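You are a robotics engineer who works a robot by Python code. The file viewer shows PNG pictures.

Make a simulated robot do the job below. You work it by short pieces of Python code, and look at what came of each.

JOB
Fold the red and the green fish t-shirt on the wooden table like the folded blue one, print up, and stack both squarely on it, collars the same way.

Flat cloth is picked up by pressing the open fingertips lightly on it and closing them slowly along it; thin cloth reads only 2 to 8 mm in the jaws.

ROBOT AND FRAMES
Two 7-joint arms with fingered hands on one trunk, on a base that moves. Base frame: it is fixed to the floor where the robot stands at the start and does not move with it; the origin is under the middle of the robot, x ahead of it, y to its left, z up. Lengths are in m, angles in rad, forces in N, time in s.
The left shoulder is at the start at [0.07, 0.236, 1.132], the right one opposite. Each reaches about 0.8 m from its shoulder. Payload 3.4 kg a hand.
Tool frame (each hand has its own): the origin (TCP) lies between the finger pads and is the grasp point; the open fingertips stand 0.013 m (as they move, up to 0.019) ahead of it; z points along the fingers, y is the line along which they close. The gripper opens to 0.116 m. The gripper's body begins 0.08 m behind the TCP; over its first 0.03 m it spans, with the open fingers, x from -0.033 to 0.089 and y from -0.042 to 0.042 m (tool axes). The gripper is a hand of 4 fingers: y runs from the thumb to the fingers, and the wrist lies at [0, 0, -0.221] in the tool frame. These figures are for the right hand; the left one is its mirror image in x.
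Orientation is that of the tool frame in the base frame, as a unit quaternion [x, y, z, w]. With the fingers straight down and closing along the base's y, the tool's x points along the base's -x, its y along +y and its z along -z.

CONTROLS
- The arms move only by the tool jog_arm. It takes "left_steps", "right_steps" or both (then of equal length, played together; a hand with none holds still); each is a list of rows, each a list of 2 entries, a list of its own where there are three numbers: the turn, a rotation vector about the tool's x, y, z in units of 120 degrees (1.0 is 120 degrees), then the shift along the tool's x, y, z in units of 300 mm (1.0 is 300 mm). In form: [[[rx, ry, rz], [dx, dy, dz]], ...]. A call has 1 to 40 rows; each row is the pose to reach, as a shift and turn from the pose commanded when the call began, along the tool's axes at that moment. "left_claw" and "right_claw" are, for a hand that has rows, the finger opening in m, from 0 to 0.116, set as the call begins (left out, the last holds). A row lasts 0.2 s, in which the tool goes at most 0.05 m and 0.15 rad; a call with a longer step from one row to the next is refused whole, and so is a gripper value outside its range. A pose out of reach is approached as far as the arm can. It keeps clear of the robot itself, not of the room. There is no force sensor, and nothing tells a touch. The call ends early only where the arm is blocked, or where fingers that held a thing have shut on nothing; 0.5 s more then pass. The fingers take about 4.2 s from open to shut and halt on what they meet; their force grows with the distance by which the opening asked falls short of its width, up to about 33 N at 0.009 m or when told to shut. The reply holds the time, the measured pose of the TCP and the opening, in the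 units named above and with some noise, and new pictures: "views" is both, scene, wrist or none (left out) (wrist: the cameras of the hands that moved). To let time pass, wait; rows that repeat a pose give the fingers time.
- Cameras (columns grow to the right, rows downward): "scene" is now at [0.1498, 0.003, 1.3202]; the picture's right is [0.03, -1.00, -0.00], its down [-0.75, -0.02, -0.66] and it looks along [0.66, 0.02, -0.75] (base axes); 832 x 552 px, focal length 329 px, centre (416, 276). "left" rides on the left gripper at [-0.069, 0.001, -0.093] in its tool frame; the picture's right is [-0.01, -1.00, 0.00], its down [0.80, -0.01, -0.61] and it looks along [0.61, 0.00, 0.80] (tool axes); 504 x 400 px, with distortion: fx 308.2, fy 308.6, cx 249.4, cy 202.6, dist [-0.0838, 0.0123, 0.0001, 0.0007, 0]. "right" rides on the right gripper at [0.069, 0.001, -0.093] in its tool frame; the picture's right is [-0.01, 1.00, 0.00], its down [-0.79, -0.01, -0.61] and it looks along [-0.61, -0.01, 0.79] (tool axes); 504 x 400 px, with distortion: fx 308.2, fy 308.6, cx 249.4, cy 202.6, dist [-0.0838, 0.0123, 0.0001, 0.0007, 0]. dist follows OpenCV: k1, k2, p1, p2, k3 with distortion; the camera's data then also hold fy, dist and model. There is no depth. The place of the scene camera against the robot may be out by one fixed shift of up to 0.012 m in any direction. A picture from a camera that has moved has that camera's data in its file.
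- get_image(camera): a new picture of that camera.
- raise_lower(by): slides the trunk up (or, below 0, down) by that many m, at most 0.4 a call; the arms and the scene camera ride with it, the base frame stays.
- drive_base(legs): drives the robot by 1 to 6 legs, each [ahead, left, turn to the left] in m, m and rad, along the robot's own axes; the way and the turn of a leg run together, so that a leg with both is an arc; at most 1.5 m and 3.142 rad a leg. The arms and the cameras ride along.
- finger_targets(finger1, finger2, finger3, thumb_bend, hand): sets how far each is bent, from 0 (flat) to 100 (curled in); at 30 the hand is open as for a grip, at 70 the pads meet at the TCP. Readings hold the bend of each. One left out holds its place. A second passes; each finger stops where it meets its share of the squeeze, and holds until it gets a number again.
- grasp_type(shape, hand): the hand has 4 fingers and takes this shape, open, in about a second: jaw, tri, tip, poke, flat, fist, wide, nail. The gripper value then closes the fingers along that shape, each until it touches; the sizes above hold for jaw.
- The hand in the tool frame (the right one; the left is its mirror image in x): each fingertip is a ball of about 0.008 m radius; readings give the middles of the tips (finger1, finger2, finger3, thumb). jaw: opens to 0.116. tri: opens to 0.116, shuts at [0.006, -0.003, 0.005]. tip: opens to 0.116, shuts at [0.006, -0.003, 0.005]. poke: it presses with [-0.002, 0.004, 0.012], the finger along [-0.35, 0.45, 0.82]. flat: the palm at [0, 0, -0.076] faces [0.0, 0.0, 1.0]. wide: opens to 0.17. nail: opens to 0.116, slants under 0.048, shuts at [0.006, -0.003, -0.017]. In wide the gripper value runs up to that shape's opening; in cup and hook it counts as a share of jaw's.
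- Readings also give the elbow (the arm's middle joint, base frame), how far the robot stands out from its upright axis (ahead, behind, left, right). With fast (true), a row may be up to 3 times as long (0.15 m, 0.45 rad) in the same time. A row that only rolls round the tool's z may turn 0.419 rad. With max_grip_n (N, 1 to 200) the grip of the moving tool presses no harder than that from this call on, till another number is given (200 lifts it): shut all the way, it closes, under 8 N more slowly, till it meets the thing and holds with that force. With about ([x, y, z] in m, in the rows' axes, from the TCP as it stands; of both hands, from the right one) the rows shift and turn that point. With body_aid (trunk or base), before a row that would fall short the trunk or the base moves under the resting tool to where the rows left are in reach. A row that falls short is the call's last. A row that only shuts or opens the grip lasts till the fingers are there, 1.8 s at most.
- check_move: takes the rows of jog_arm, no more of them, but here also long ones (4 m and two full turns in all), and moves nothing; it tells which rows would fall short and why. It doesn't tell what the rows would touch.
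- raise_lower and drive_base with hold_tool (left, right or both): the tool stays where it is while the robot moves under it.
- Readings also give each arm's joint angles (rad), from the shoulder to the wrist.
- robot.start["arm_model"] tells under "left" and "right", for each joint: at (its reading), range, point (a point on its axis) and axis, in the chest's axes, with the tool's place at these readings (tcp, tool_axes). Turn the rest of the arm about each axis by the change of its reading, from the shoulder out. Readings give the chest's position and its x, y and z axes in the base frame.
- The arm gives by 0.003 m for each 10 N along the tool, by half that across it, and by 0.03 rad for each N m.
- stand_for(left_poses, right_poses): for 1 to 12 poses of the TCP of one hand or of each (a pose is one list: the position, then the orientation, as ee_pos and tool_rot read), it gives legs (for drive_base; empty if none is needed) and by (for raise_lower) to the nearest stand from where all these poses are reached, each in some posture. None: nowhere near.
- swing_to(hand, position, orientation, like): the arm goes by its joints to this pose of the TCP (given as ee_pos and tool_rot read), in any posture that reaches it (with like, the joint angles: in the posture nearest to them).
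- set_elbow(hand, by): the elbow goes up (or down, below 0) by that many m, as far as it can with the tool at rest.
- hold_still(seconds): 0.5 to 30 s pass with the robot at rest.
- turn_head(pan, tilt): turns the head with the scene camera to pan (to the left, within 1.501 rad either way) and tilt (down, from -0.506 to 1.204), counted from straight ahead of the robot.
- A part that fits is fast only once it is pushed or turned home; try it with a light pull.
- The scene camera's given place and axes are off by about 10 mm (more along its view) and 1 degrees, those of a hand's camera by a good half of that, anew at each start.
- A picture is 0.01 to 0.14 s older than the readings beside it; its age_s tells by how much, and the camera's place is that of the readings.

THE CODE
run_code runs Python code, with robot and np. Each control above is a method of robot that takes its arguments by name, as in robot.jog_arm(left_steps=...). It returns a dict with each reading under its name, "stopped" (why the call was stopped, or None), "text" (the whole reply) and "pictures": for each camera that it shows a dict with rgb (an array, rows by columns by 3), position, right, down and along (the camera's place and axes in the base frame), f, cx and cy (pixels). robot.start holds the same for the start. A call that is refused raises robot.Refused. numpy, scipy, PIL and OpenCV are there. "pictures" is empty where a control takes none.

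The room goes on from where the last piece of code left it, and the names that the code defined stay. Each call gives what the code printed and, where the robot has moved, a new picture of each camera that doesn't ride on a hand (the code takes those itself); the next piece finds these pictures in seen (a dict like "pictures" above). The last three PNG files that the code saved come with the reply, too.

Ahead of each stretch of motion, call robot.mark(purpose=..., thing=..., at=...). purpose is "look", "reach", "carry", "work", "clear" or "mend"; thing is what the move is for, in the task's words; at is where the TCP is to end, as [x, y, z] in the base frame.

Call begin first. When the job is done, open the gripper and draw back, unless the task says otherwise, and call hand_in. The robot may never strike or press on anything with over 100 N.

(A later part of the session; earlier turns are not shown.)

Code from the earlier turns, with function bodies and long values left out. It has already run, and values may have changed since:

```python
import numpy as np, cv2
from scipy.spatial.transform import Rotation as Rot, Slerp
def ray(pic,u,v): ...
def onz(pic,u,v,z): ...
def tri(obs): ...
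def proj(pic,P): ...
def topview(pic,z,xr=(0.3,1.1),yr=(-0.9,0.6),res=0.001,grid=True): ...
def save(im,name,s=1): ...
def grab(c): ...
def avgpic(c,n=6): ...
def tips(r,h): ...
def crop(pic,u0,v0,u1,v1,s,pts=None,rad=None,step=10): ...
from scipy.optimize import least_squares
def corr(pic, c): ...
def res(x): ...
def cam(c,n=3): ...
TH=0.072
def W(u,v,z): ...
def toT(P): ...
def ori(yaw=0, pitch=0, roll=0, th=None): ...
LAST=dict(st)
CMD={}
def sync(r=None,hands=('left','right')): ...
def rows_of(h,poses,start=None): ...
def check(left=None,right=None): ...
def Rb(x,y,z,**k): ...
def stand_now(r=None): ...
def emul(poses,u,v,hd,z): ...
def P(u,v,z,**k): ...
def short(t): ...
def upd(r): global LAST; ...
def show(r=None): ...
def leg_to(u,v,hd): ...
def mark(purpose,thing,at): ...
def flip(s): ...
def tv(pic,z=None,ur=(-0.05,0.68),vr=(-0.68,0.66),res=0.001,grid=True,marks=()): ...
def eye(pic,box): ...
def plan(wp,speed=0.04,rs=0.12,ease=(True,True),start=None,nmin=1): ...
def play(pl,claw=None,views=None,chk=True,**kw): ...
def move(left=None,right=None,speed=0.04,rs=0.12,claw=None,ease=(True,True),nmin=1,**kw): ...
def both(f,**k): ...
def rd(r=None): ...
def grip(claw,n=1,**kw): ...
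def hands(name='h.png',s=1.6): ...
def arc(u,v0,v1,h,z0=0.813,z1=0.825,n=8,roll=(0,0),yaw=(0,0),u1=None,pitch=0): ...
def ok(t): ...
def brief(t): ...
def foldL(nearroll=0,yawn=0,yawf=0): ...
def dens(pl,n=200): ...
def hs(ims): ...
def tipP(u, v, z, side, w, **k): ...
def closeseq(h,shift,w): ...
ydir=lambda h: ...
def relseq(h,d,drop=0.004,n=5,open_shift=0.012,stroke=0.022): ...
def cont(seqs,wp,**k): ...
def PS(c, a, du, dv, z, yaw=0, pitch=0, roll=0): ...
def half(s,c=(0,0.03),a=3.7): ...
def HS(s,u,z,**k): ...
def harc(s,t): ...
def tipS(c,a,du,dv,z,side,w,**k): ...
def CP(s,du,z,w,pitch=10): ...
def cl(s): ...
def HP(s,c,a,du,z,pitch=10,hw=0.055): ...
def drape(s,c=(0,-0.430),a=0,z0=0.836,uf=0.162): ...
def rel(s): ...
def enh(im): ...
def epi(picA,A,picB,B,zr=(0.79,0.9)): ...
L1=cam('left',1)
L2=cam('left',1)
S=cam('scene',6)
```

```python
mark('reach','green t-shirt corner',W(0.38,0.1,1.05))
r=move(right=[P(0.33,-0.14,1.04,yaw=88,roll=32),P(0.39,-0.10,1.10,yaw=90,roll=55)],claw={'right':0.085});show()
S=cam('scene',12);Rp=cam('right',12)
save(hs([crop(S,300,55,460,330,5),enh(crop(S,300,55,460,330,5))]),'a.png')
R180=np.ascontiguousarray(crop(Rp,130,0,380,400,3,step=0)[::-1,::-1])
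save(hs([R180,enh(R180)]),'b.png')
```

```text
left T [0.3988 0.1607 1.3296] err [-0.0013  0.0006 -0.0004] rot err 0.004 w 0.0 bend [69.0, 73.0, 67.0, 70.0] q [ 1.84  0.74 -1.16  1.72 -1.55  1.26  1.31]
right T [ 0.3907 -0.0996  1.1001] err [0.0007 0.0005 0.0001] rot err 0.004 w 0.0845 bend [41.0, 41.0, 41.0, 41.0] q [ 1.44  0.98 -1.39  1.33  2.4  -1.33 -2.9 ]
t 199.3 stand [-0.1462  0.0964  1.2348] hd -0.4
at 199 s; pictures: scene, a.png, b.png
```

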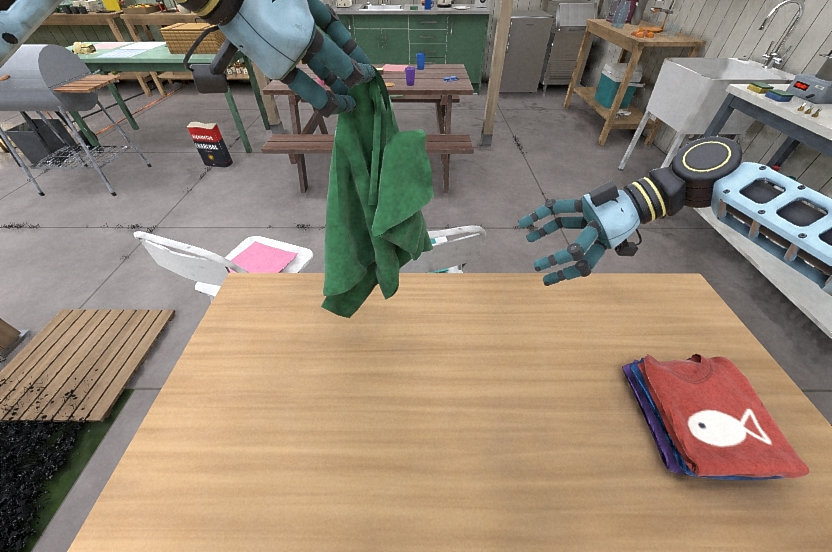

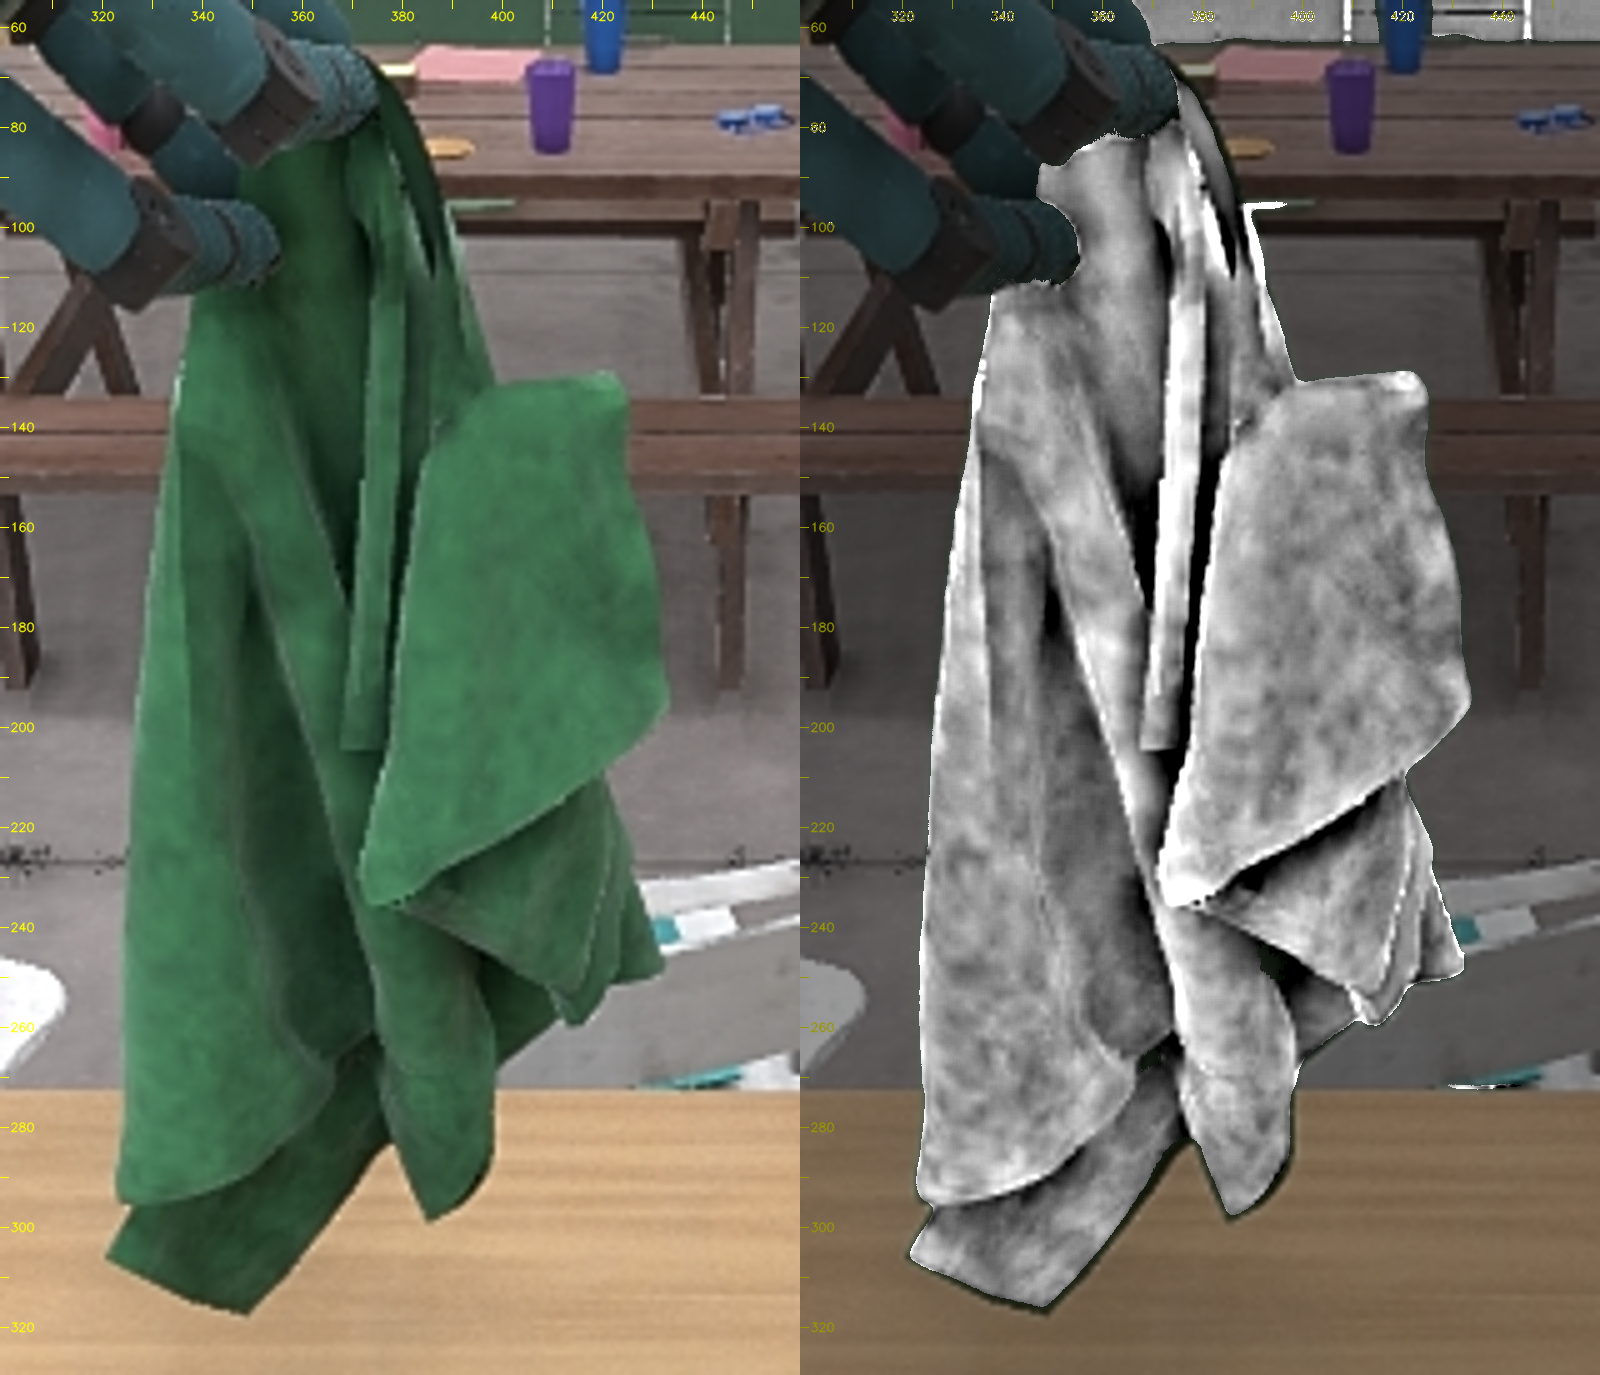

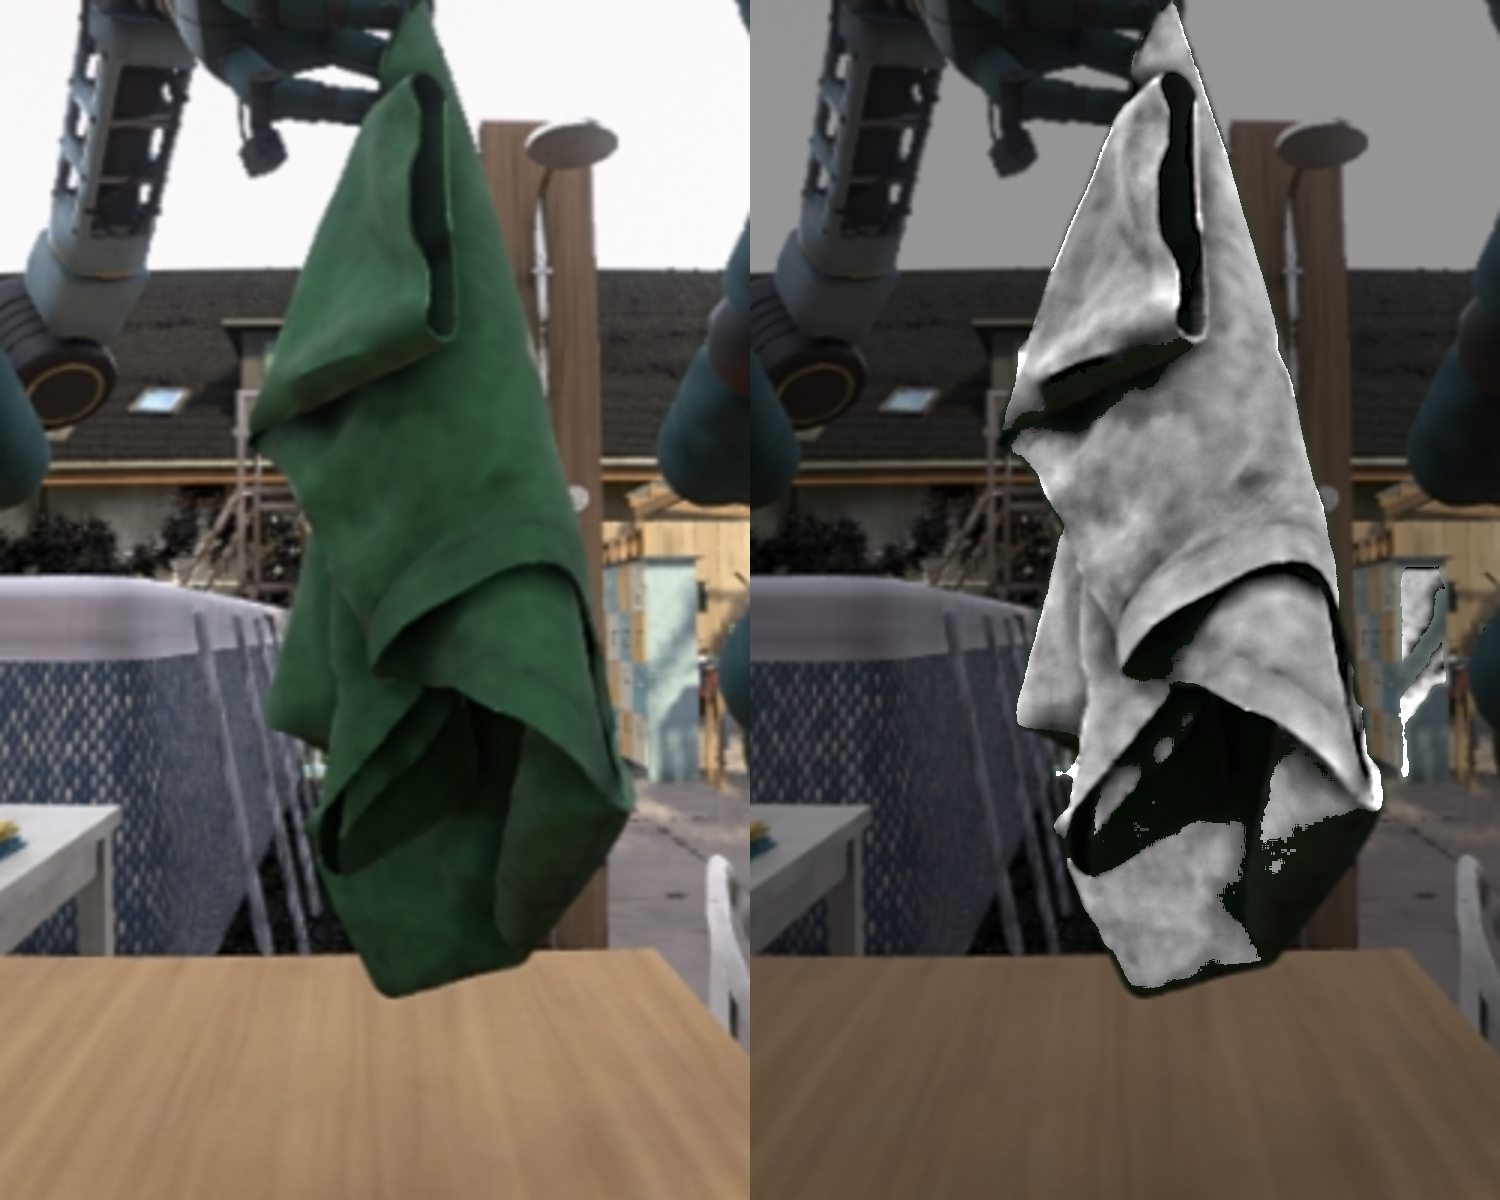

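```python
rc=lambda x,y:(379.33-x/3,399.33-y/3)
F={}
for nm,a,b in (('U',(423,130),(425,75)),('T',(433,195),(443,342)),('S',(374,235),(253,437)),('N1',(415,259),(378,676)),('N2',(432,248),(632,802)),('cuffA',(349,317),(393,996)),('cuffB',(321,305),(525,955)),('cuffA2',(349,317),(525,955)),('cuffB2',(321,305),(393,996)),('hemF',(386,298),(335,872)),('left',(324,293),(272,722))):
    p,e=tri([(S,*a),(Rp,*rc(*b))]);F[nm]=toT(p);print(nm,toT(p),e)
print(np.linalg.norm(F['T']-F['S']),np.linalg.norm(F['N1']-F['S']),np.linalg.norm(F['T']-F['U']),np.linalg.norm(F['N1']-F['N2']))
print('top edge');epi(S,[(425,203),(415,212),(402,220),(390,228),(381,233)],Rp,[rc(443,342),rc(400,365),rc(350,392),rc(300,415),rc(253,437)],zr=(0.9,1.4))
print('shoulder');epi(S,[(384,237),(392,242),(402,248),(410,253)],Rp,[rc(253,437),rc(285,475),rc(310,530),rc(340,590),rc(378,676)],zr=(0.9,1.4))
print('armhole side');epi(S,[(373,225),(377,200),(381,170),(385,147)],Rp,[rc(250,420),rc(285,330),rc(310,245),rc(350,150),rc(385,90)],zr=(0.9,1.4))
print('far shoulder');epi(S,[(400,268),(390,275),(380,283),(370,294),(360,305)],Rp,[rc(632,802),rc(600,855),rc(560,915),rc(525,955)],zr=(0.85,1.4))
```

```text
U [0.412  0.0832 1.2718] [0.0004, 0.0004]
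T [0.4158 0.0672 1.1759] [0.0016, 0.0016]
S [0.3455 0.1478 1.1608] [0.0012, 0.0012]
N1 [0.3941 0.093  1.071 ] [0.0001, 0.0001]
N2 [0.4684 0.0612 1.0332] [0.0014, 0.0014]
cuffA [0.3994 0.2254 0.9104] [0.0013, 0.0013]
cuffB [0.464  0.2997 0.8917] [0.0156, 0.0156]
cuffA2 [0.4408 0.2341 0.9058] [0.0315, 0.0315]
cuffB2 [0.4134 0.2812 0.9023] [0.0175, 0.0175]
hemF [0.377  0.1444 0.9928] [0.0, 0.0]
left [0.3439 0.2381 1.0416] [0.0011, 0.0011]
0.1079570204087657 0.11583423734773156 0.09733470824223774 0.08918978210726555
top edge
(425, 203) [0.4042 0.0785 1.1716] [0.0, 0.0]
(415, 212) [0.3884 0.0929 1.1669] [0.0, 0.0]
(402, 220) [0.3728 0.111  1.1643] [0.0, 0.0]
(390, 228) [0.358  0.127  1.1616] [0.0, 0.0]
(381, 233) [0.3484 0.1387 1.1603] [0.0, 0.0]
shoulder
(384, 237) [0.36   0.1365 1.1443] [0.0, 0.0]
(392, 242) [0.3668 0.1264 1.1296] [0.0, 0.0]
(402, 248) [0.3762 0.1126 1.1102] [0.0, 0.0]
(410, 253) [0.3845 0.1008 1.0927] [0.0, 0.0]
armhole side
(373, 225) [0.3473 0.1481 1.1744] [0.0001, 0.0001]
(377, 200) [0.3601 0.1415 1.2044] [0.0, 0.0]
(381, 170) [0.3722 0.1347 1.2394] [0.0, 0.0]
(385, 147) [0.3833 0.129  1.2632] [0.0, 0.0]
far shoulder
(400, 268) [0.462  0.1229 0.9847] [0.0, 0.0]
(390, 275) [0.4584 0.1433 0.9688] [0.0, 0.0]
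(380, 283) [0.4531 0.1642 0.9515] [0.0004, 0.0004]
(370, 294) [0.4498 0.1868 0.9363] [0.0103, 0.0103]
(360, 305) [0.4458 0.2094 0.9215] [0.0203, 0.0203]
at 199 s; pictures: none, as the robot has not moved
```

```python
epi(S,[(418,254),(421,246),(423,236),(424,226)],Rp,[rc(378,676),rc(385,645),rc(420,605),rc(470,578),rc(520,565),rc(565,568)],zr=(0.9,1.4))
print('fold');epi(S,[(357,185),(365,210),(372,235),(376,255),(380,280)],Rp,[rc(312,530),rc(330,600),rc(333,680),rc(328,740),rc(322,830),rc(335,872)],zr=(0.9,1.4))
def frame(z,x):
    # tool frame from finger direction z and rough x, both in table axes
    z=np.asarray(z,float);z/=np.linalg.norm(z);x=np.asarray(x,float);x=x-z*(x@z);x/=np.linalg.norm(x)
    return Rot.from_euler('z',TH)*Rot.from_matrix(np.stack([x,np.cross(z,x),z],1))
E=np.array([0.364,0.128,1.127]);d=F['N1']-F['S'];d/=np.linalg.norm(d)
for zdir in ((0.9,0.0,0.45),(0.85,-0.2,0.45),(0.95,0.1,0.25),(0.9,0.3,0.25)):
    Rg=frame(zdir,-d);zd=np.array(zdir)/np.linalg.norm(zdir)
    wp=[(W(0.33,-0.02,1.06),frame((0.6,0.75,-0.1),(0.6,-0.6,0.3))),(W(*(E-0.07*zd)),Rg),(W(*(E+0.012*zd)),Rg)]
    pl=plan({'right':wp},speed=0.04,rs=0.14)['right']
    print(zdir,len(pl),brief(check(right=pl[::max(1,len(pl)//30)]+[pl[-1]])),np.round(Rg.as_matrix().T,2).tolist())
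```

```text
(418, 254) [0.3962 0.0881 1.0803] [0.0, 0.0]
(421, 246) [0.4044 0.0833 1.0903] [0.0, 0.0]
(423, 236) [0.4184 0.08   1.0997] [0.0, 0.0]
(424, 226) [0.4374 0.0782 1.1057] [0.0, 0.0]
fold
(357, 185) [0.3878 0.1762 1.1629] [0.0406, 0.0406]
(365, 210) [0.3814 0.1659 1.1463] [0.0237, 0.0237]
(372, 235) [0.3724 0.1561 1.1304] [0.006, 0.006]
(376, 255) [0.3757 0.1533 1.0963] [0.0001, 0.0001]
(380, 280) [0.3745 0.1511 1.0416] [0.0, 0.0]
(0.9, 0.0, 0.45) 32 right hand : row 6, 7, 8, 9, 10, 11, 12, 13, 14, 15, 16, 17, 18, 27, 28, 29, 30, 31, 32, 33 (row 6: joint 7 at its end ; [[-0.43, 0.44, 0.79], [-0.15, -0.89, 0.42], [0.89, 0.06, 0.45]]
(0.85, -0.2, 0.45) 32 right hand : row 6, 7, 8, 9, 10, 11, 12, 13, 14, 15, 16, 17, 18, 26, 27, 28, 29, 30, 31, 32, 33 (row 6: joint 7 at its e [[-0.36, 0.43, 0.83], [-0.31, -0.89, 0.33], [0.88, -0.14, 0.46]]
(0.95, 0.1, 0.25) 31 right hand : row 6, 7, 8, 9, 10, 11, 12, 13, 14, 15, 16, 17, 18, 27, 28, 29, 30, 31, 32 (row 6: joint 7 at its end ; sho [[-0.3, 0.47, 0.83], [0.02, -0.86, 0.5], [0.95, 0.17, 0.25]]
(0.9, 0.3, 0.25) 31 right hand : row 6, 7, 8, 9, 10, 11, 12, 13, 14, 15, 16, 17, 18, 19, 20, 21, 28 (row 6: joint 7 at its end ; short by 0. [[-0.41, 0.46, 0.79], [0.18, -0.81, 0.56], [0.89, 0.37, 0.25]]
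at 199 s; pictures: scene
```

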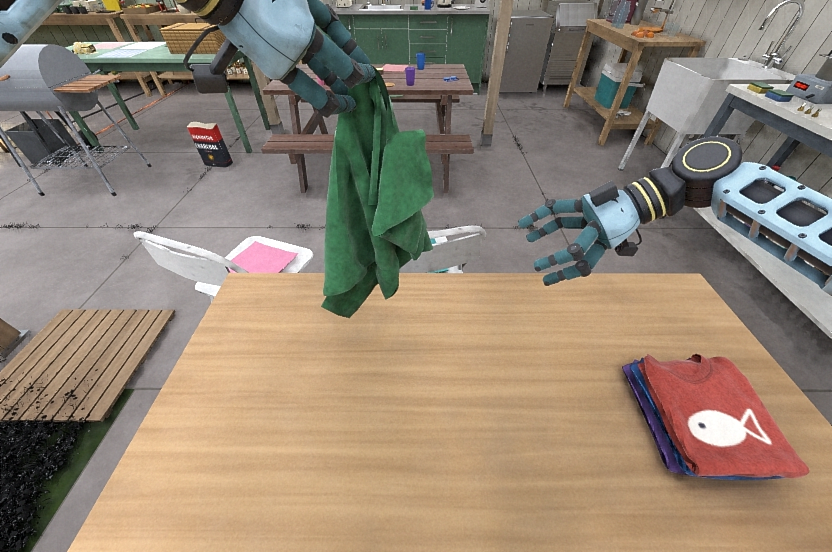

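```python
def unit(a): a=np.asarray(a,float);return a/np.linalg.norm(a)
for zdir in ((0.85,-0.2,0.48),(0.88,-0.05,0.45),(0.93,0.05,0.35)):
    Rg=frame(zdir,-d);zd=unit(zdir)
    wp=[(W(0.36,-0.06,1.08),frame((0.3,0.9,-0.3),(-0.95,0.3,0))),(W(0.30,0.04,1.08),frame((0.72,0.65,0.1),(-0.55,0.45,0.7))),(W(*(E-0.065*zd)),Rg),(W(*(E+0.015*zd)),Rg)]
    pl=plan({'right':wp},speed=0.04,rs=0.14)['right']
    t=check(right=pl[:39]);print(zdir,len(pl),short(t))
```

```text
(0.85, -0.2, 0.48) 31 right hand would fall short: row 28 (row 28: the arm would meet the robot's body; short by 0.003 m and 0.052 rad; another posture of the arm reaches the last pose; with body_aid the robot looks for a place from which the rows are 
(0.88, -0.05, 0.45) 30 every row is in reach
(0.93, 0.05, 0.35) 29 every row is in reach
at 199 s; pictures: scene
```

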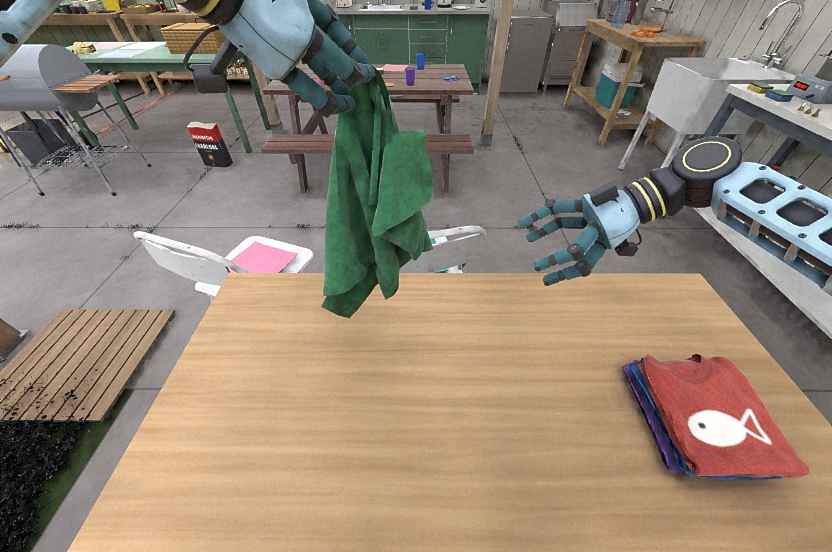

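```python
zd=unit((0.88,-0.06,0.45));Rg=frame(zd,-d)
mark('reach','green t-shirt shoulder',W(*(E+0.015*zd)))
wp=[(W(0.36,-0.06,1.08),frame((0.3,0.9,-0.3),(-0.95,0.3,0))),(W(0.30,0.04,1.08),frame((0.72,0.65,0.1),(-0.55,0.45,0.7))),(W(*(E-0.055*zd)),Rg)]
r=move(right=wp,speed=0.04,rs=0.14,claw={'right':0.034});show()
Rp2=cam('right',6);S2=cam('scene',6)
pts=[W(*F['S']),W(*E),W(*F['N1']),W(*F['T'])]
tt=[W(*(E+0.015*zd))+Rg.apply([a,b,0.005]) for a in (-0.019,0.019) for b in (-0.025,0.025)]
im=crop(Rp2,0,0,504,400,3,pts,step=0)
for t in tt:
    uv=proj(Rp2,t);cv2.circle(im,(int(uv[0]*3),int(uv[1]*3)),12,(255,255,0),2)
save(im,'b.png');save(crop(S2,300,100,500,340,4,pts),'a.png')
```

```text
left T [0.399  0.1627 1.3294] err [-0.0012  0.0026 -0.0006] rot err 0.004 w 0.0 bend [69.0, 73.0, 67.0, 70.0] q [ 1.84  0.74 -1.16  1.71 -1.55  1.26  1.3 ]
right T [0.315  0.1322 1.102 ] err [-0.0002  0.0008 -0.    ] rot err 0.008 w 0.0335 bend [58.0, 58.0, 58.0, 59.0] q [-0.02 -0.08 -0.93  1.74  1.09  0.94 -0.4 ]
t 207.3 stand [-0.1473  0.0982  1.2344] hd -0.4
at 208 s; pictures: scene, b.png, a.png
```

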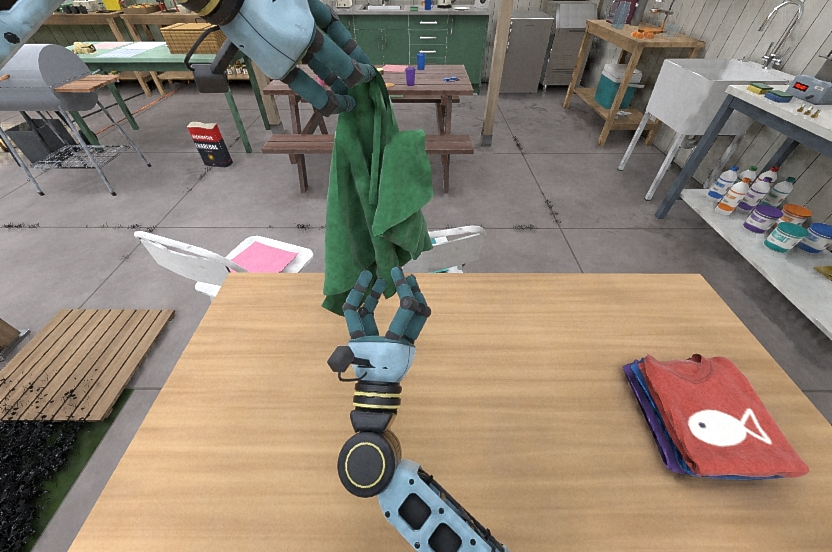

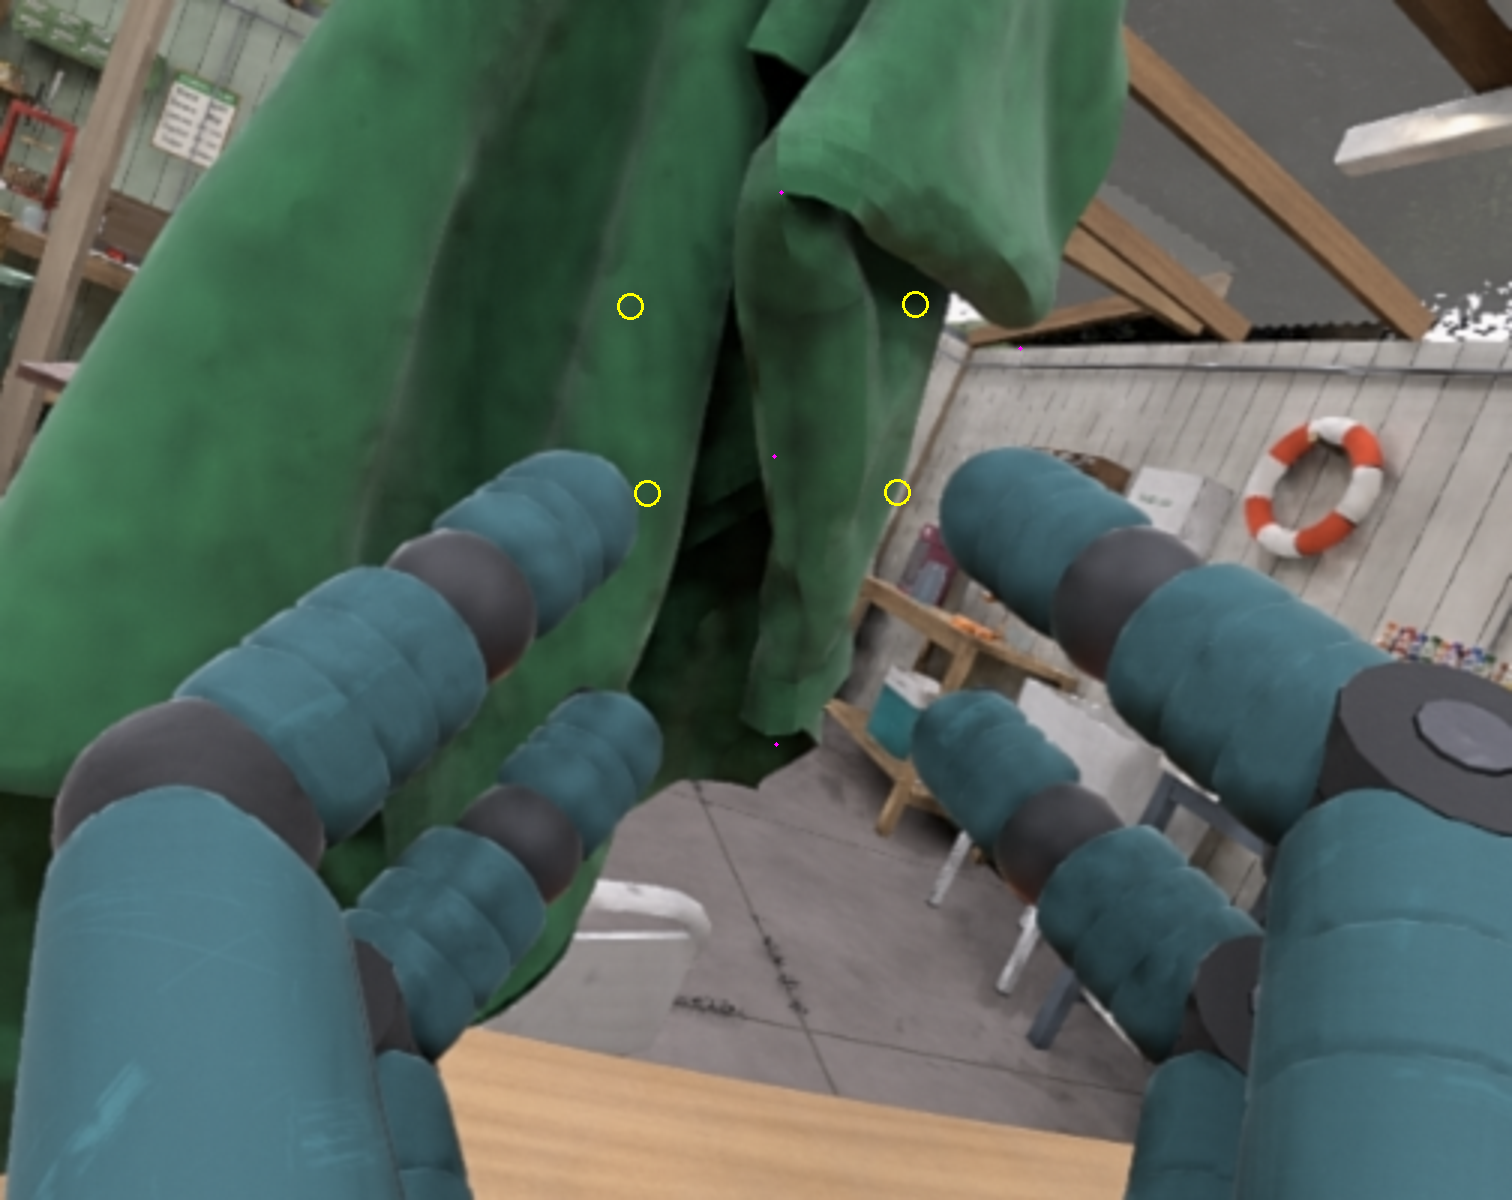

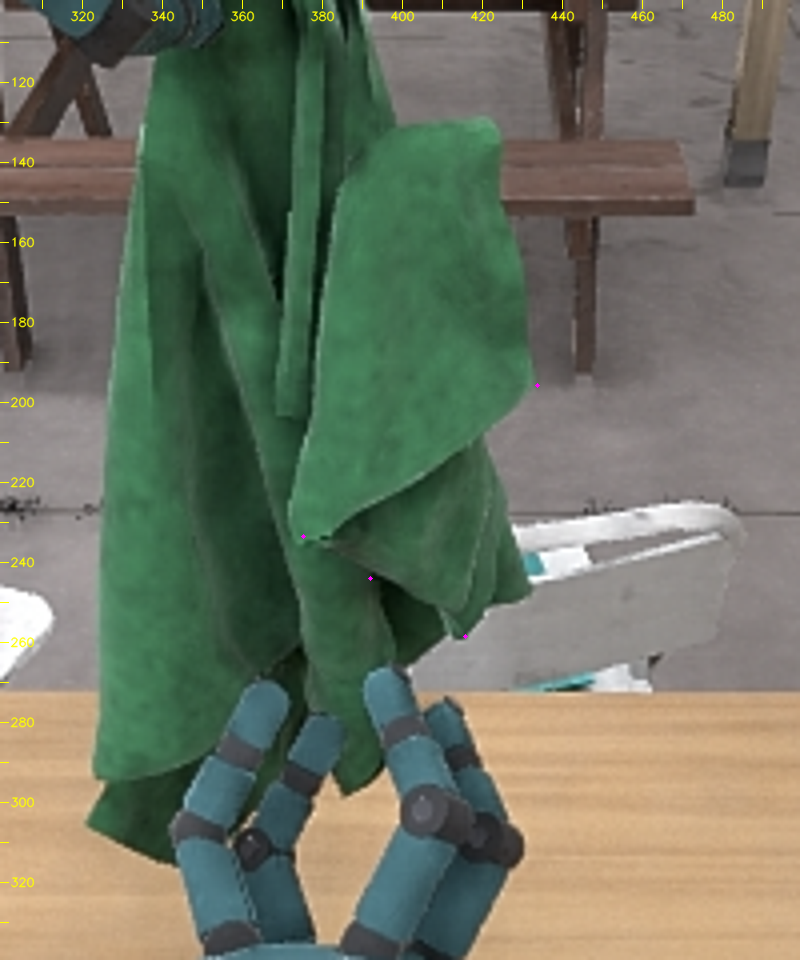

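```python
yv=Rg.apply([0,1,0]);G=W(*(E+0.012*d+0.012*zd))+0.009*yv
r=move(right=[(G-Rg.apply([0,0,0.03]),Rg),(G,Rg)],speed=0.016,claw={'right':0.03});rd()
Rp2=cam('right',4);S2=cam('scene',4)
save(hs([crop(Rp2,60,0,460,400,2,step=0),crop(S2,330,170,460,300,6)]),'a.png')
```

```text
left cmd z 1.3300 err [-0.0013  0.0025 -0.0006] rot [-0.002  0.003 -0.002] w 0.0 bend [69.0, 73.0, 67.0, 70.0] tipz [1.3098 1.3387 1.3465 1.3171]
right cmd z 1.1267 err [ 0.      0.0008 -0.0005] rot [ 0.004 -0.004 -0.002] w 0.0296 bend [60.0, 60.0, 60.0, 59.0] tipz [1.153  1.1225 1.1043 1.1333]
at 209 s; pictures: scene, a.png
```

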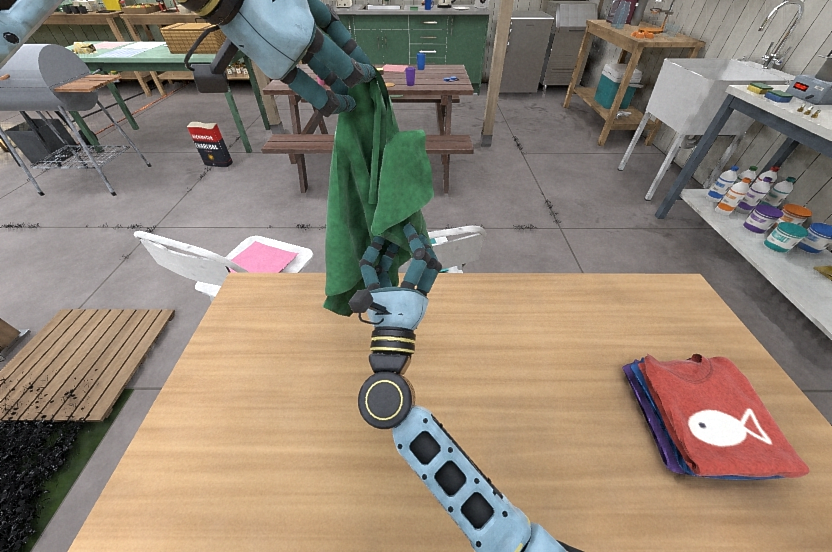

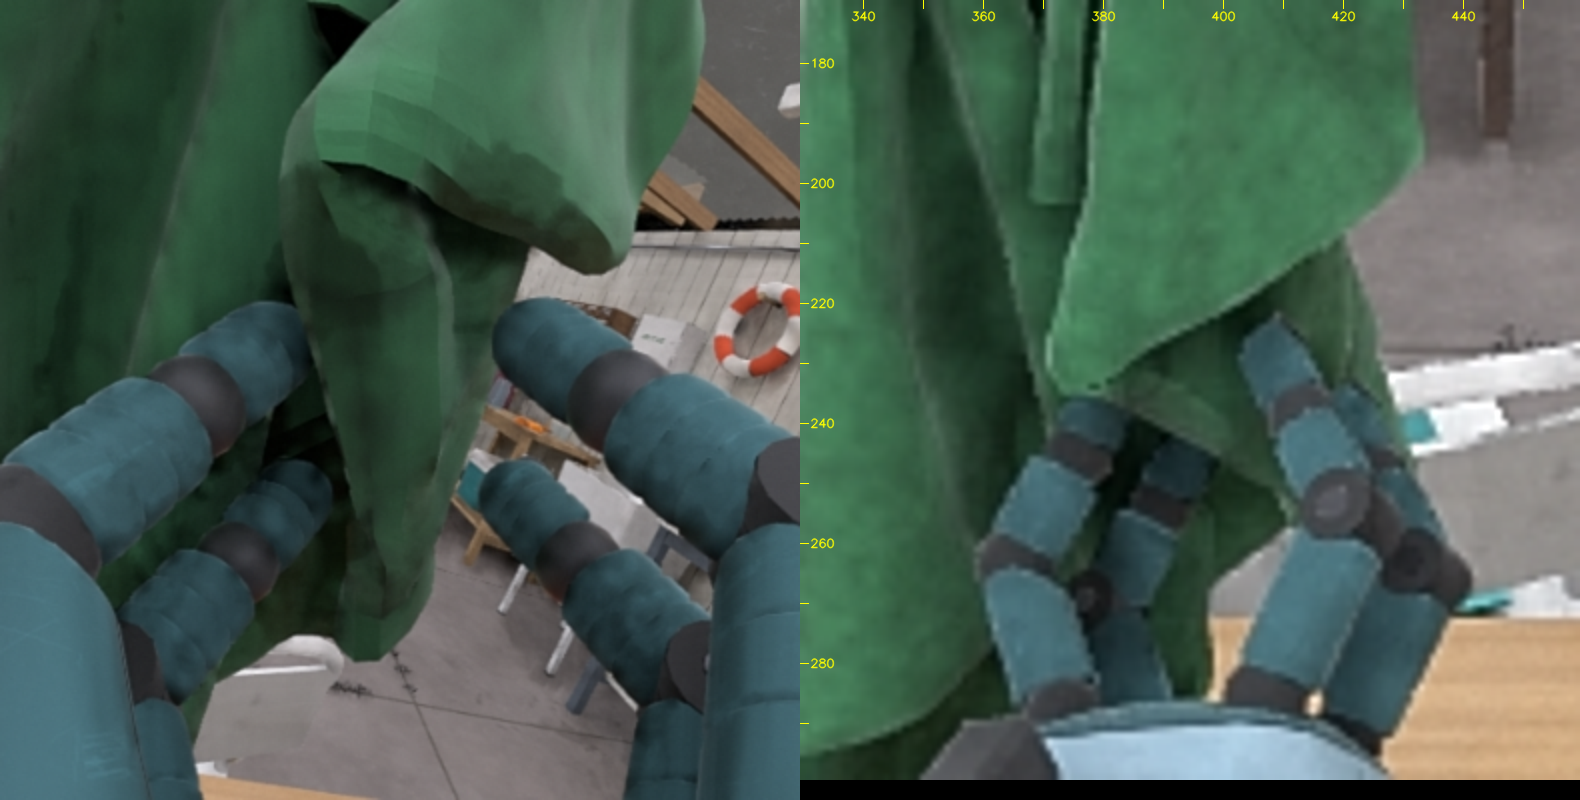

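```python
r=play({'right':closeseq('right',Rg.apply([0,-0.003,0.005]),0.03)},claw={'right':0.0});rd()
Rp2=cam('right',3);S2=cam('scene',3)
save(hs([crop(Rp2,60,0,460,400,2,step=0),crop(S2,330,170,460,300,6)]),'a.png');show()
```

```text
left cmd z 1.3300 err [-0.0012  0.0027 -0.0006] rot [-0.002  0.003 -0.002] w 0.0 bend [69.0, 73.0, 67.0, 70.0] tipz [1.3098 1.3387 1.3465 1.3171]
right cmd z 1.1278 err [ 0.0002  0.0009 -0.    ] rot [ 0.005 -0.005 -0.001] w 0.0 bend [70.0, 70.0, 70.0, 70.0] tipz [1.1483 1.1185 1.1128 1.1419]
left T [0.399  0.1628 1.3294] err [-0.0012  0.0027 -0.0006] rot err 0.004 w 0.0 bend [69.0, 73.0, 67.0, 70.0] q [ 1.84  0.74 -1.16  1.71 -1.55  1.26  1.3 ]
right T [0.3828 0.1169 1.1278] err [ 0.0002  0.0009 -0.    ] rot err 0.008 w 0.0 bend [70.0, 70.0, 70.0, 70.0] q [ 0.12 -0.13 -0.79  1.68  1.18  0.81 -0.42]
t 212.5 stand [-0.1471  0.0982  1.2344] hd -0.4
at 217 s; pictures: scene, a.png
```

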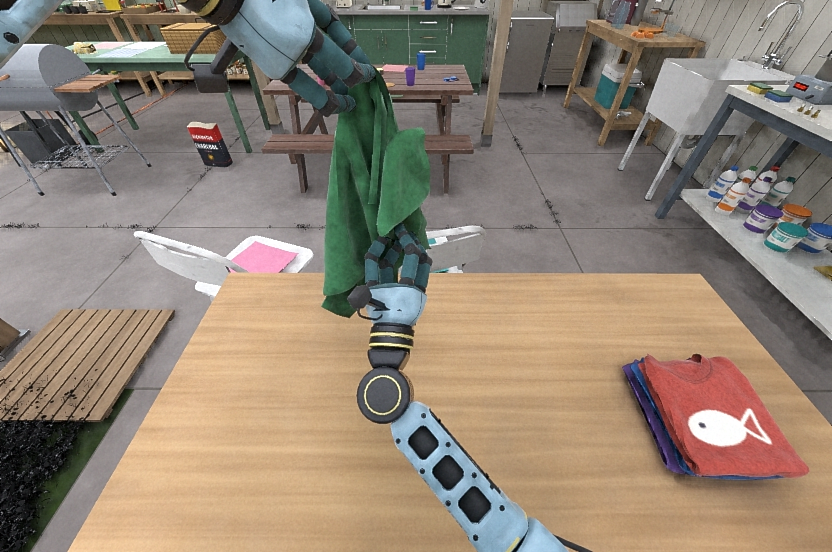

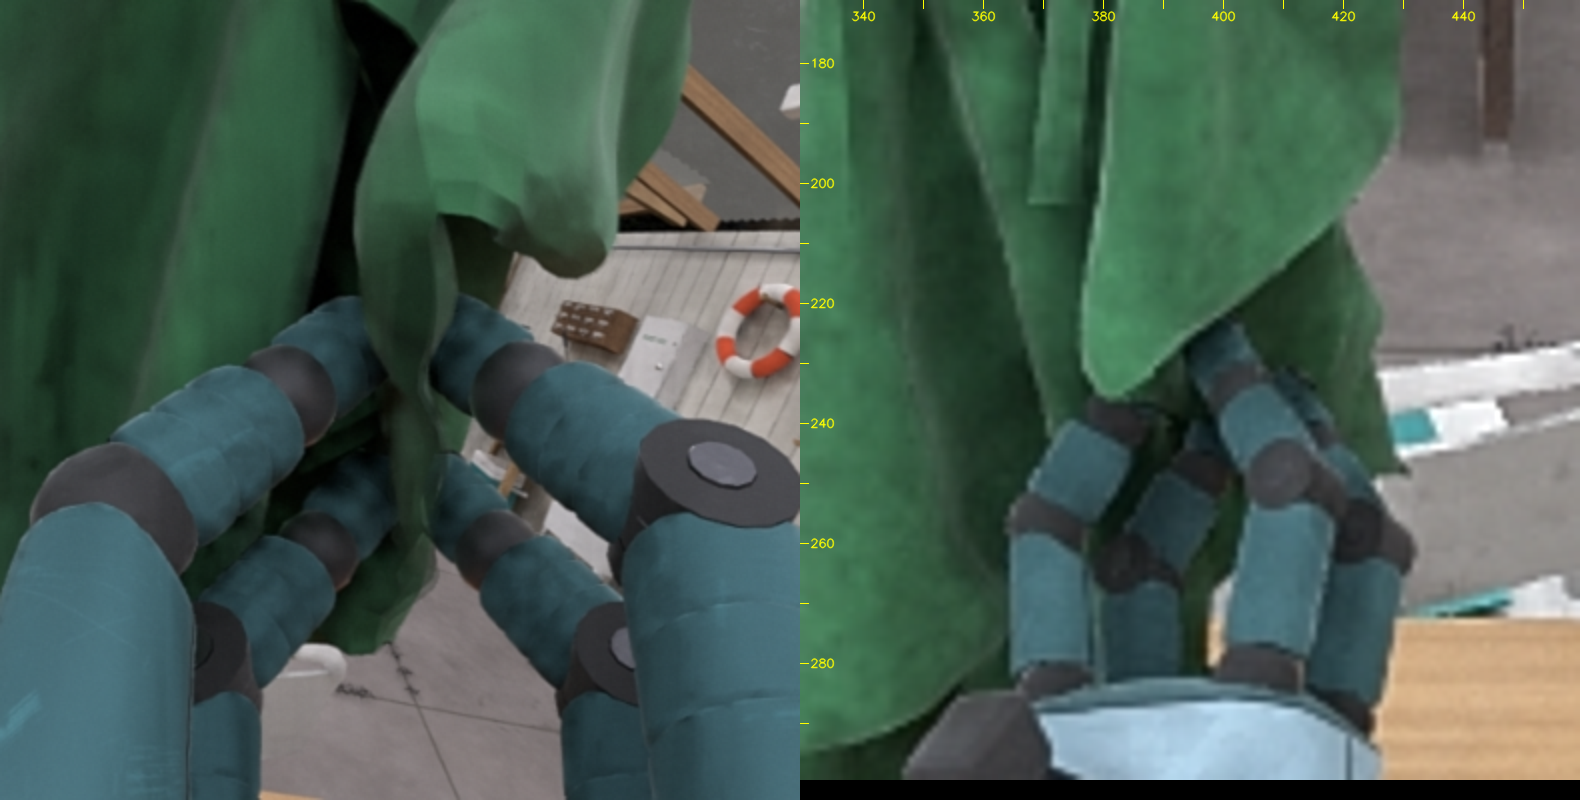

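```python
R1=[(W(0.39,0.07,1.19),frame((0.96,0.1,0.2),(-0.2,0.0,0.98))),(W(0.405,0.02,1.255),frame((0.93,0.25,-0.25),(0.3,-0.75,0.5)))]
L1=[P(0.41,0.175,1.305,yaw=90,roll=-45,pitch=30),P(0.415,0.18,1.27,yaw=90,roll=-50,pitch=22)]
R2=[(W(0.42,0.0,1.30),frame((0.8,0.2,-0.55),(0.2,-0.97,0.0))),P(0.42,0.0,1.335,yaw=90,pitch=45,roll=15)]
L2=[P(0.40,0.28,1.23,yaw=90,roll=-54,pitch=12),P(0.39,0.33,1.12,yaw=90,roll=-55,pitch=5)]
pl=plan({'left':L1+L2,'right':R1+R2},speed=0.035,rs=0.13);print(len(pl['left']),short(check(**pl)))
```

```text
24 right hand would fall short: row 12, 13, 14, 15, 16, 17, 18, 19, 20, 21, 22, 23, 24 (row 12: the arm would meet the robot's body; short by 0.004 m and 0.052 rad; another posture of the arm reaches the last pose; with body_aid the
at 221 s; pictures: scene
```

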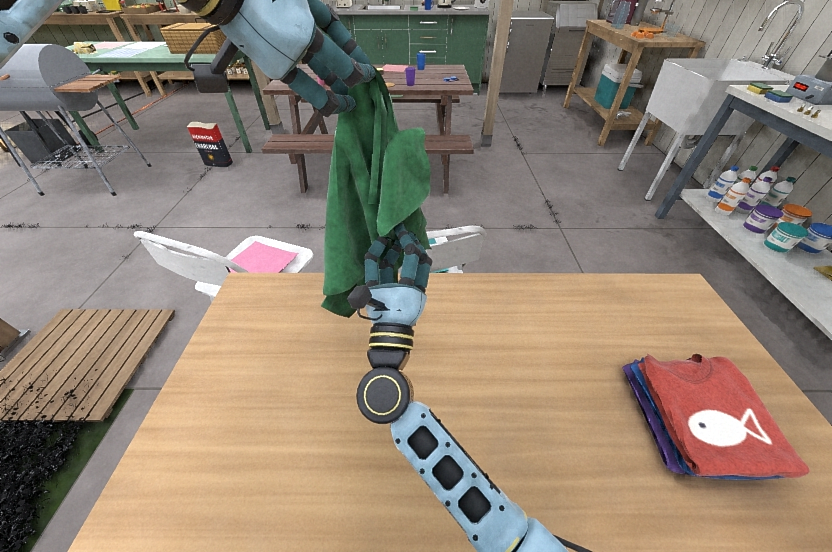

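```python
print(LAST['right_elbow'],toT(np.array(LAST['right_elbow'])))
cands={
'a':[(W(0.39,0.06,1.18),frame((0.85,0.45,0.2),(-0.2,0.0,0.98))),(W(0.41,0.02,1.255),frame((0.72,0.65,-0.2),(0.5,-0.4,0.7))),(W(0.43,0.0,1.30),frame((0.7,0.5,-0.5),(0.45,-0.85,-0.1))),P(0.43,0.0,1.335,yaw=90,pitch=45,roll=25)],
'b':[(W(0.41,0.06,1.18),frame((0.9,0.35,0.2),(-0.2,0.0,0.98))),(W(0.45,0.02,1.255),frame((0.85,0.45,-0.2),(0.4,-0.5,0.7))),(W(0.47,0.0,1.30),frame((0.75,0.4,-0.5),(0.4,-0.9,-0.1))),P(0.47,0.0,1.335,yaw=90,pitch=45,roll=20)],
'c':[(W(0.39,0.06,1.18),frame((0.75,0.6,0.2),(-0.2,0.0,0.98))),(W(0.41,0.02,1.255),frame((0.55,0.8,-0.2),(0.7,-0.3,0.6))),(W(0.43,0.0,1.30),frame((0.6,0.6,-0.5),(0.6,-0.75,-0.2))),P(0.43,0.0,1.335,yaw=90,pitch=45,roll=25)]}
for k,wp in cands.items():
    pl=plan({'right':wp},speed=0.035,rs=0.13);print(k,len(pl['right']),short(check(**pl)))
```

```text
[0.364, -0.242, 0.971] [-0.0281 -0.0832  0.971 ]
a 28 right hand would fall short: row 16, 17, 18, 19, 20, 21, 22, 23, 24, 25, 26, 27, 28 (row 16: joint 3, 5 at its end (1 is at the shoulder); short by 0.006 m and 0.105 rad; another posture of the arm reaches the last pose; with body
b 26 right hand would fall short: row 9, 10, 11, 12, 13, 14, 15, 16, 17, 18, 19, 20, 21, 22, 23, 24, 25, 26 (row 9: joint 5 at its end (1 is at the shoulder); short by 0.012 m and 0.105 rad; another posture of the arm reaches the last 
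c 31 right hand would fall short: row 26, 27, 28, 29, 30, 31 (row 26: joint 3, 7 at its end (1 is at the shoulder); short by 0.003 m and 0.07 rad; another posture of the arm reaches the last pose; with body_aid the robot looks for a pl
at 226 s; pictures: scene
```

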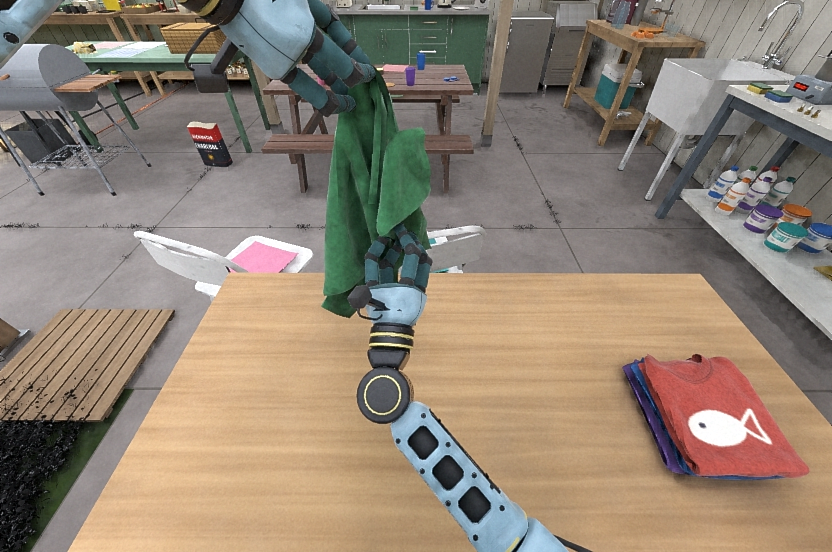

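```python
AM=robot.start['arm_model']
def fk(h,q,r=None,full=False):
    r=r or LAST;m=AM[h];Rc=Rot.from_matrix(np.array(r['chest axes']).T);c=np.array(r['chest position'])
    R=Rot.identity();t=np.zeros(3);pts=[]
    for i in range(7):
        p=np.array(m['point'][i]);a=np.array(m['axis'][i]);a=a/np.linalg.norm(a)
        pts.append(R.apply(p)+t)
        Ri=Rot.from_rotvec(a*(q[i]-m['at'][i]));t=R.apply(p-Ri.apply(p))+t;R=R*Ri
    pos=c+Rc.apply(R.apply(m['tcp'])+t);Rt=Rc*R*Rot.from_matrix(np.array(m['tool_axes']).T)
    return (pos,Rt,c+Rc.apply(np.array(pts))) if full else (pos,Rt)
def ik(h,pose,q0,wt=0.02,r=None):
    lo,hi=np.array(AM[h]['range']).T
    def f(q):
        p,R=fk(h,q,r);return np.r_[(p-pose[0])*10,(R*pose[1].inv()).as_rotvec()*2,(q-q0)*wt]
    s=least_squares(f,np.clip(q0,lo+1e-3,hi-1e-3),bounds=(lo,hi));return s.x,np.linalg.norm(s.fun[:6])
q=np.array(LAST['right_joint angles']);p,R=fk('right',q);print(p-CMD['right'][0],(R*CMD['right'][1].inv()).magnitude())
goal=P(0.43,0.0,1.335,yaw=90,pitch=45,roll=20)
for q0 in ([1.8,0.7,-1.2,1.6,1.6,-1.3,-2.0],[1.8,0.7,-1.2,1.6,-1.5,1.3,1.1]):
    qg,e=ik('right',goal,np.array(q0));print(qg.round(2),e)
    path=[fk('right',q+(qg-q)*t) for t in np.linspace(0,1,11)[1:]]
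    for p,R in path: print('  ',toT(p).round(3),'z',(Rot.from_euler('z',-TH)*R).apply([0,0,1]).round(2),'x',(Rot.from_euler('z',-TH)*R).apply([1,0,0]).round(2))
    pl=plan({'right':path},speed=0.04,rs=0.13);print(len(pl['right']),short(check(right=pl['right'][:40])))
```

```text
[-0.0028  0.0008  0.002 ] 0.003629764189622178
[ 1.96  0.63 -1.28  1.61  1.38 -1.41 -1.98] 7.263969947674328e-05
   [0.387 0.174 1.181] z [0.79 0.23 0.56] x [-0.56  0.63  0.54]
   [0.382 0.223 1.214] z [0.65 0.5  0.57] x [-0.7   0.69  0.19]
   [0.374 0.259 1.23 ] z [0.51 0.72 0.48] x [-0.73  0.65 -0.2 ]
   [0.371 0.277 1.232] z [0.4  0.87 0.31] x [-0.66  0.5  -0.56]
   [0.377 0.275 1.228] z [0.35 0.93 0.08] x [-0.5   0.26 -0.83]
   [0.393 0.252 1.226] z [ 0.37  0.92 -0.15] x [-0.3  -0.03 -0.95]
   [0.413 0.209 1.234] z [ 0.44  0.83 -0.36] x [-0.12 -0.34 -0.93]
   [0.431 0.15  1.255] z [ 0.54  0.67 -0.51] x [-0.   -0.61 -0.79]
   [0.439 0.078 1.29 ] z [ 0.64  0.47 -0.61] x [ 0.03 -0.81 -0.58]
   [ 0.43  -0.     1.335] z [ 0.71  0.24 -0.66] x [ 0.   -0.94 -0.34]
31 right hand would fall short: row 26, 27, 28, 29, 30, 31 (row 26: the arm would meet the robot's body; short by 0.017 m and 3.805 rad; another posture of the arm reaches the last pose; with body_aid the robot looks for a place from
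[ 1.96  0.63 -1.29  1.61 -1.75  1.4   1.16] 8.67851545800849e-05
   [0.351 0.125 1.228] z [0.64 0.01 0.77] x [-0.65  0.56  0.52]
   [0.297 0.145 1.299] z [0.27 0.14 0.95] x [-0.8   0.58  0.14]
   [0.233 0.172 1.332] z [-0.13  0.32  0.94] x [-0.8   0.53 -0.29]
   [0.18  0.198 1.324] z [-0.47  0.51  0.72] x [-0.62  0.39 -0.68]
   [0.156 0.216 1.288] z [-0.65  0.67  0.36] x [-0.34  0.17 -0.93]
   [0.17  0.218 1.242] z [-0.64  0.77 -0.08] x [-0.02 -0.12 -0.99]
   [0.222 0.198 1.209] z [-0.42  0.78 -0.47] x [ 0.21 -0.42 -0.88]
   [0.298 0.154 1.208] z [-0.06  0.69 -0.72] x [ 0.3  -0.68 -0.67]
   [0.375 0.086 1.251] z [ 0.35  0.5  -0.79] x [ 0.21 -0.87 -0.46]
   [ 0.43  -0.     1.335] z [ 0.71  0.24 -0.66] x [ 0.   -0.94 -0.34]
37 right hand would fall short: row 28, 29, 30, 31, 32, 33, 34, 35, 36, 37 (row 28: the arm would meet the robot's body; short by 0.011 m and 2.496 rad; another posture of the arm reaches the last pose; with body_aid the robot looks
at 226 s; pictures: scene
```

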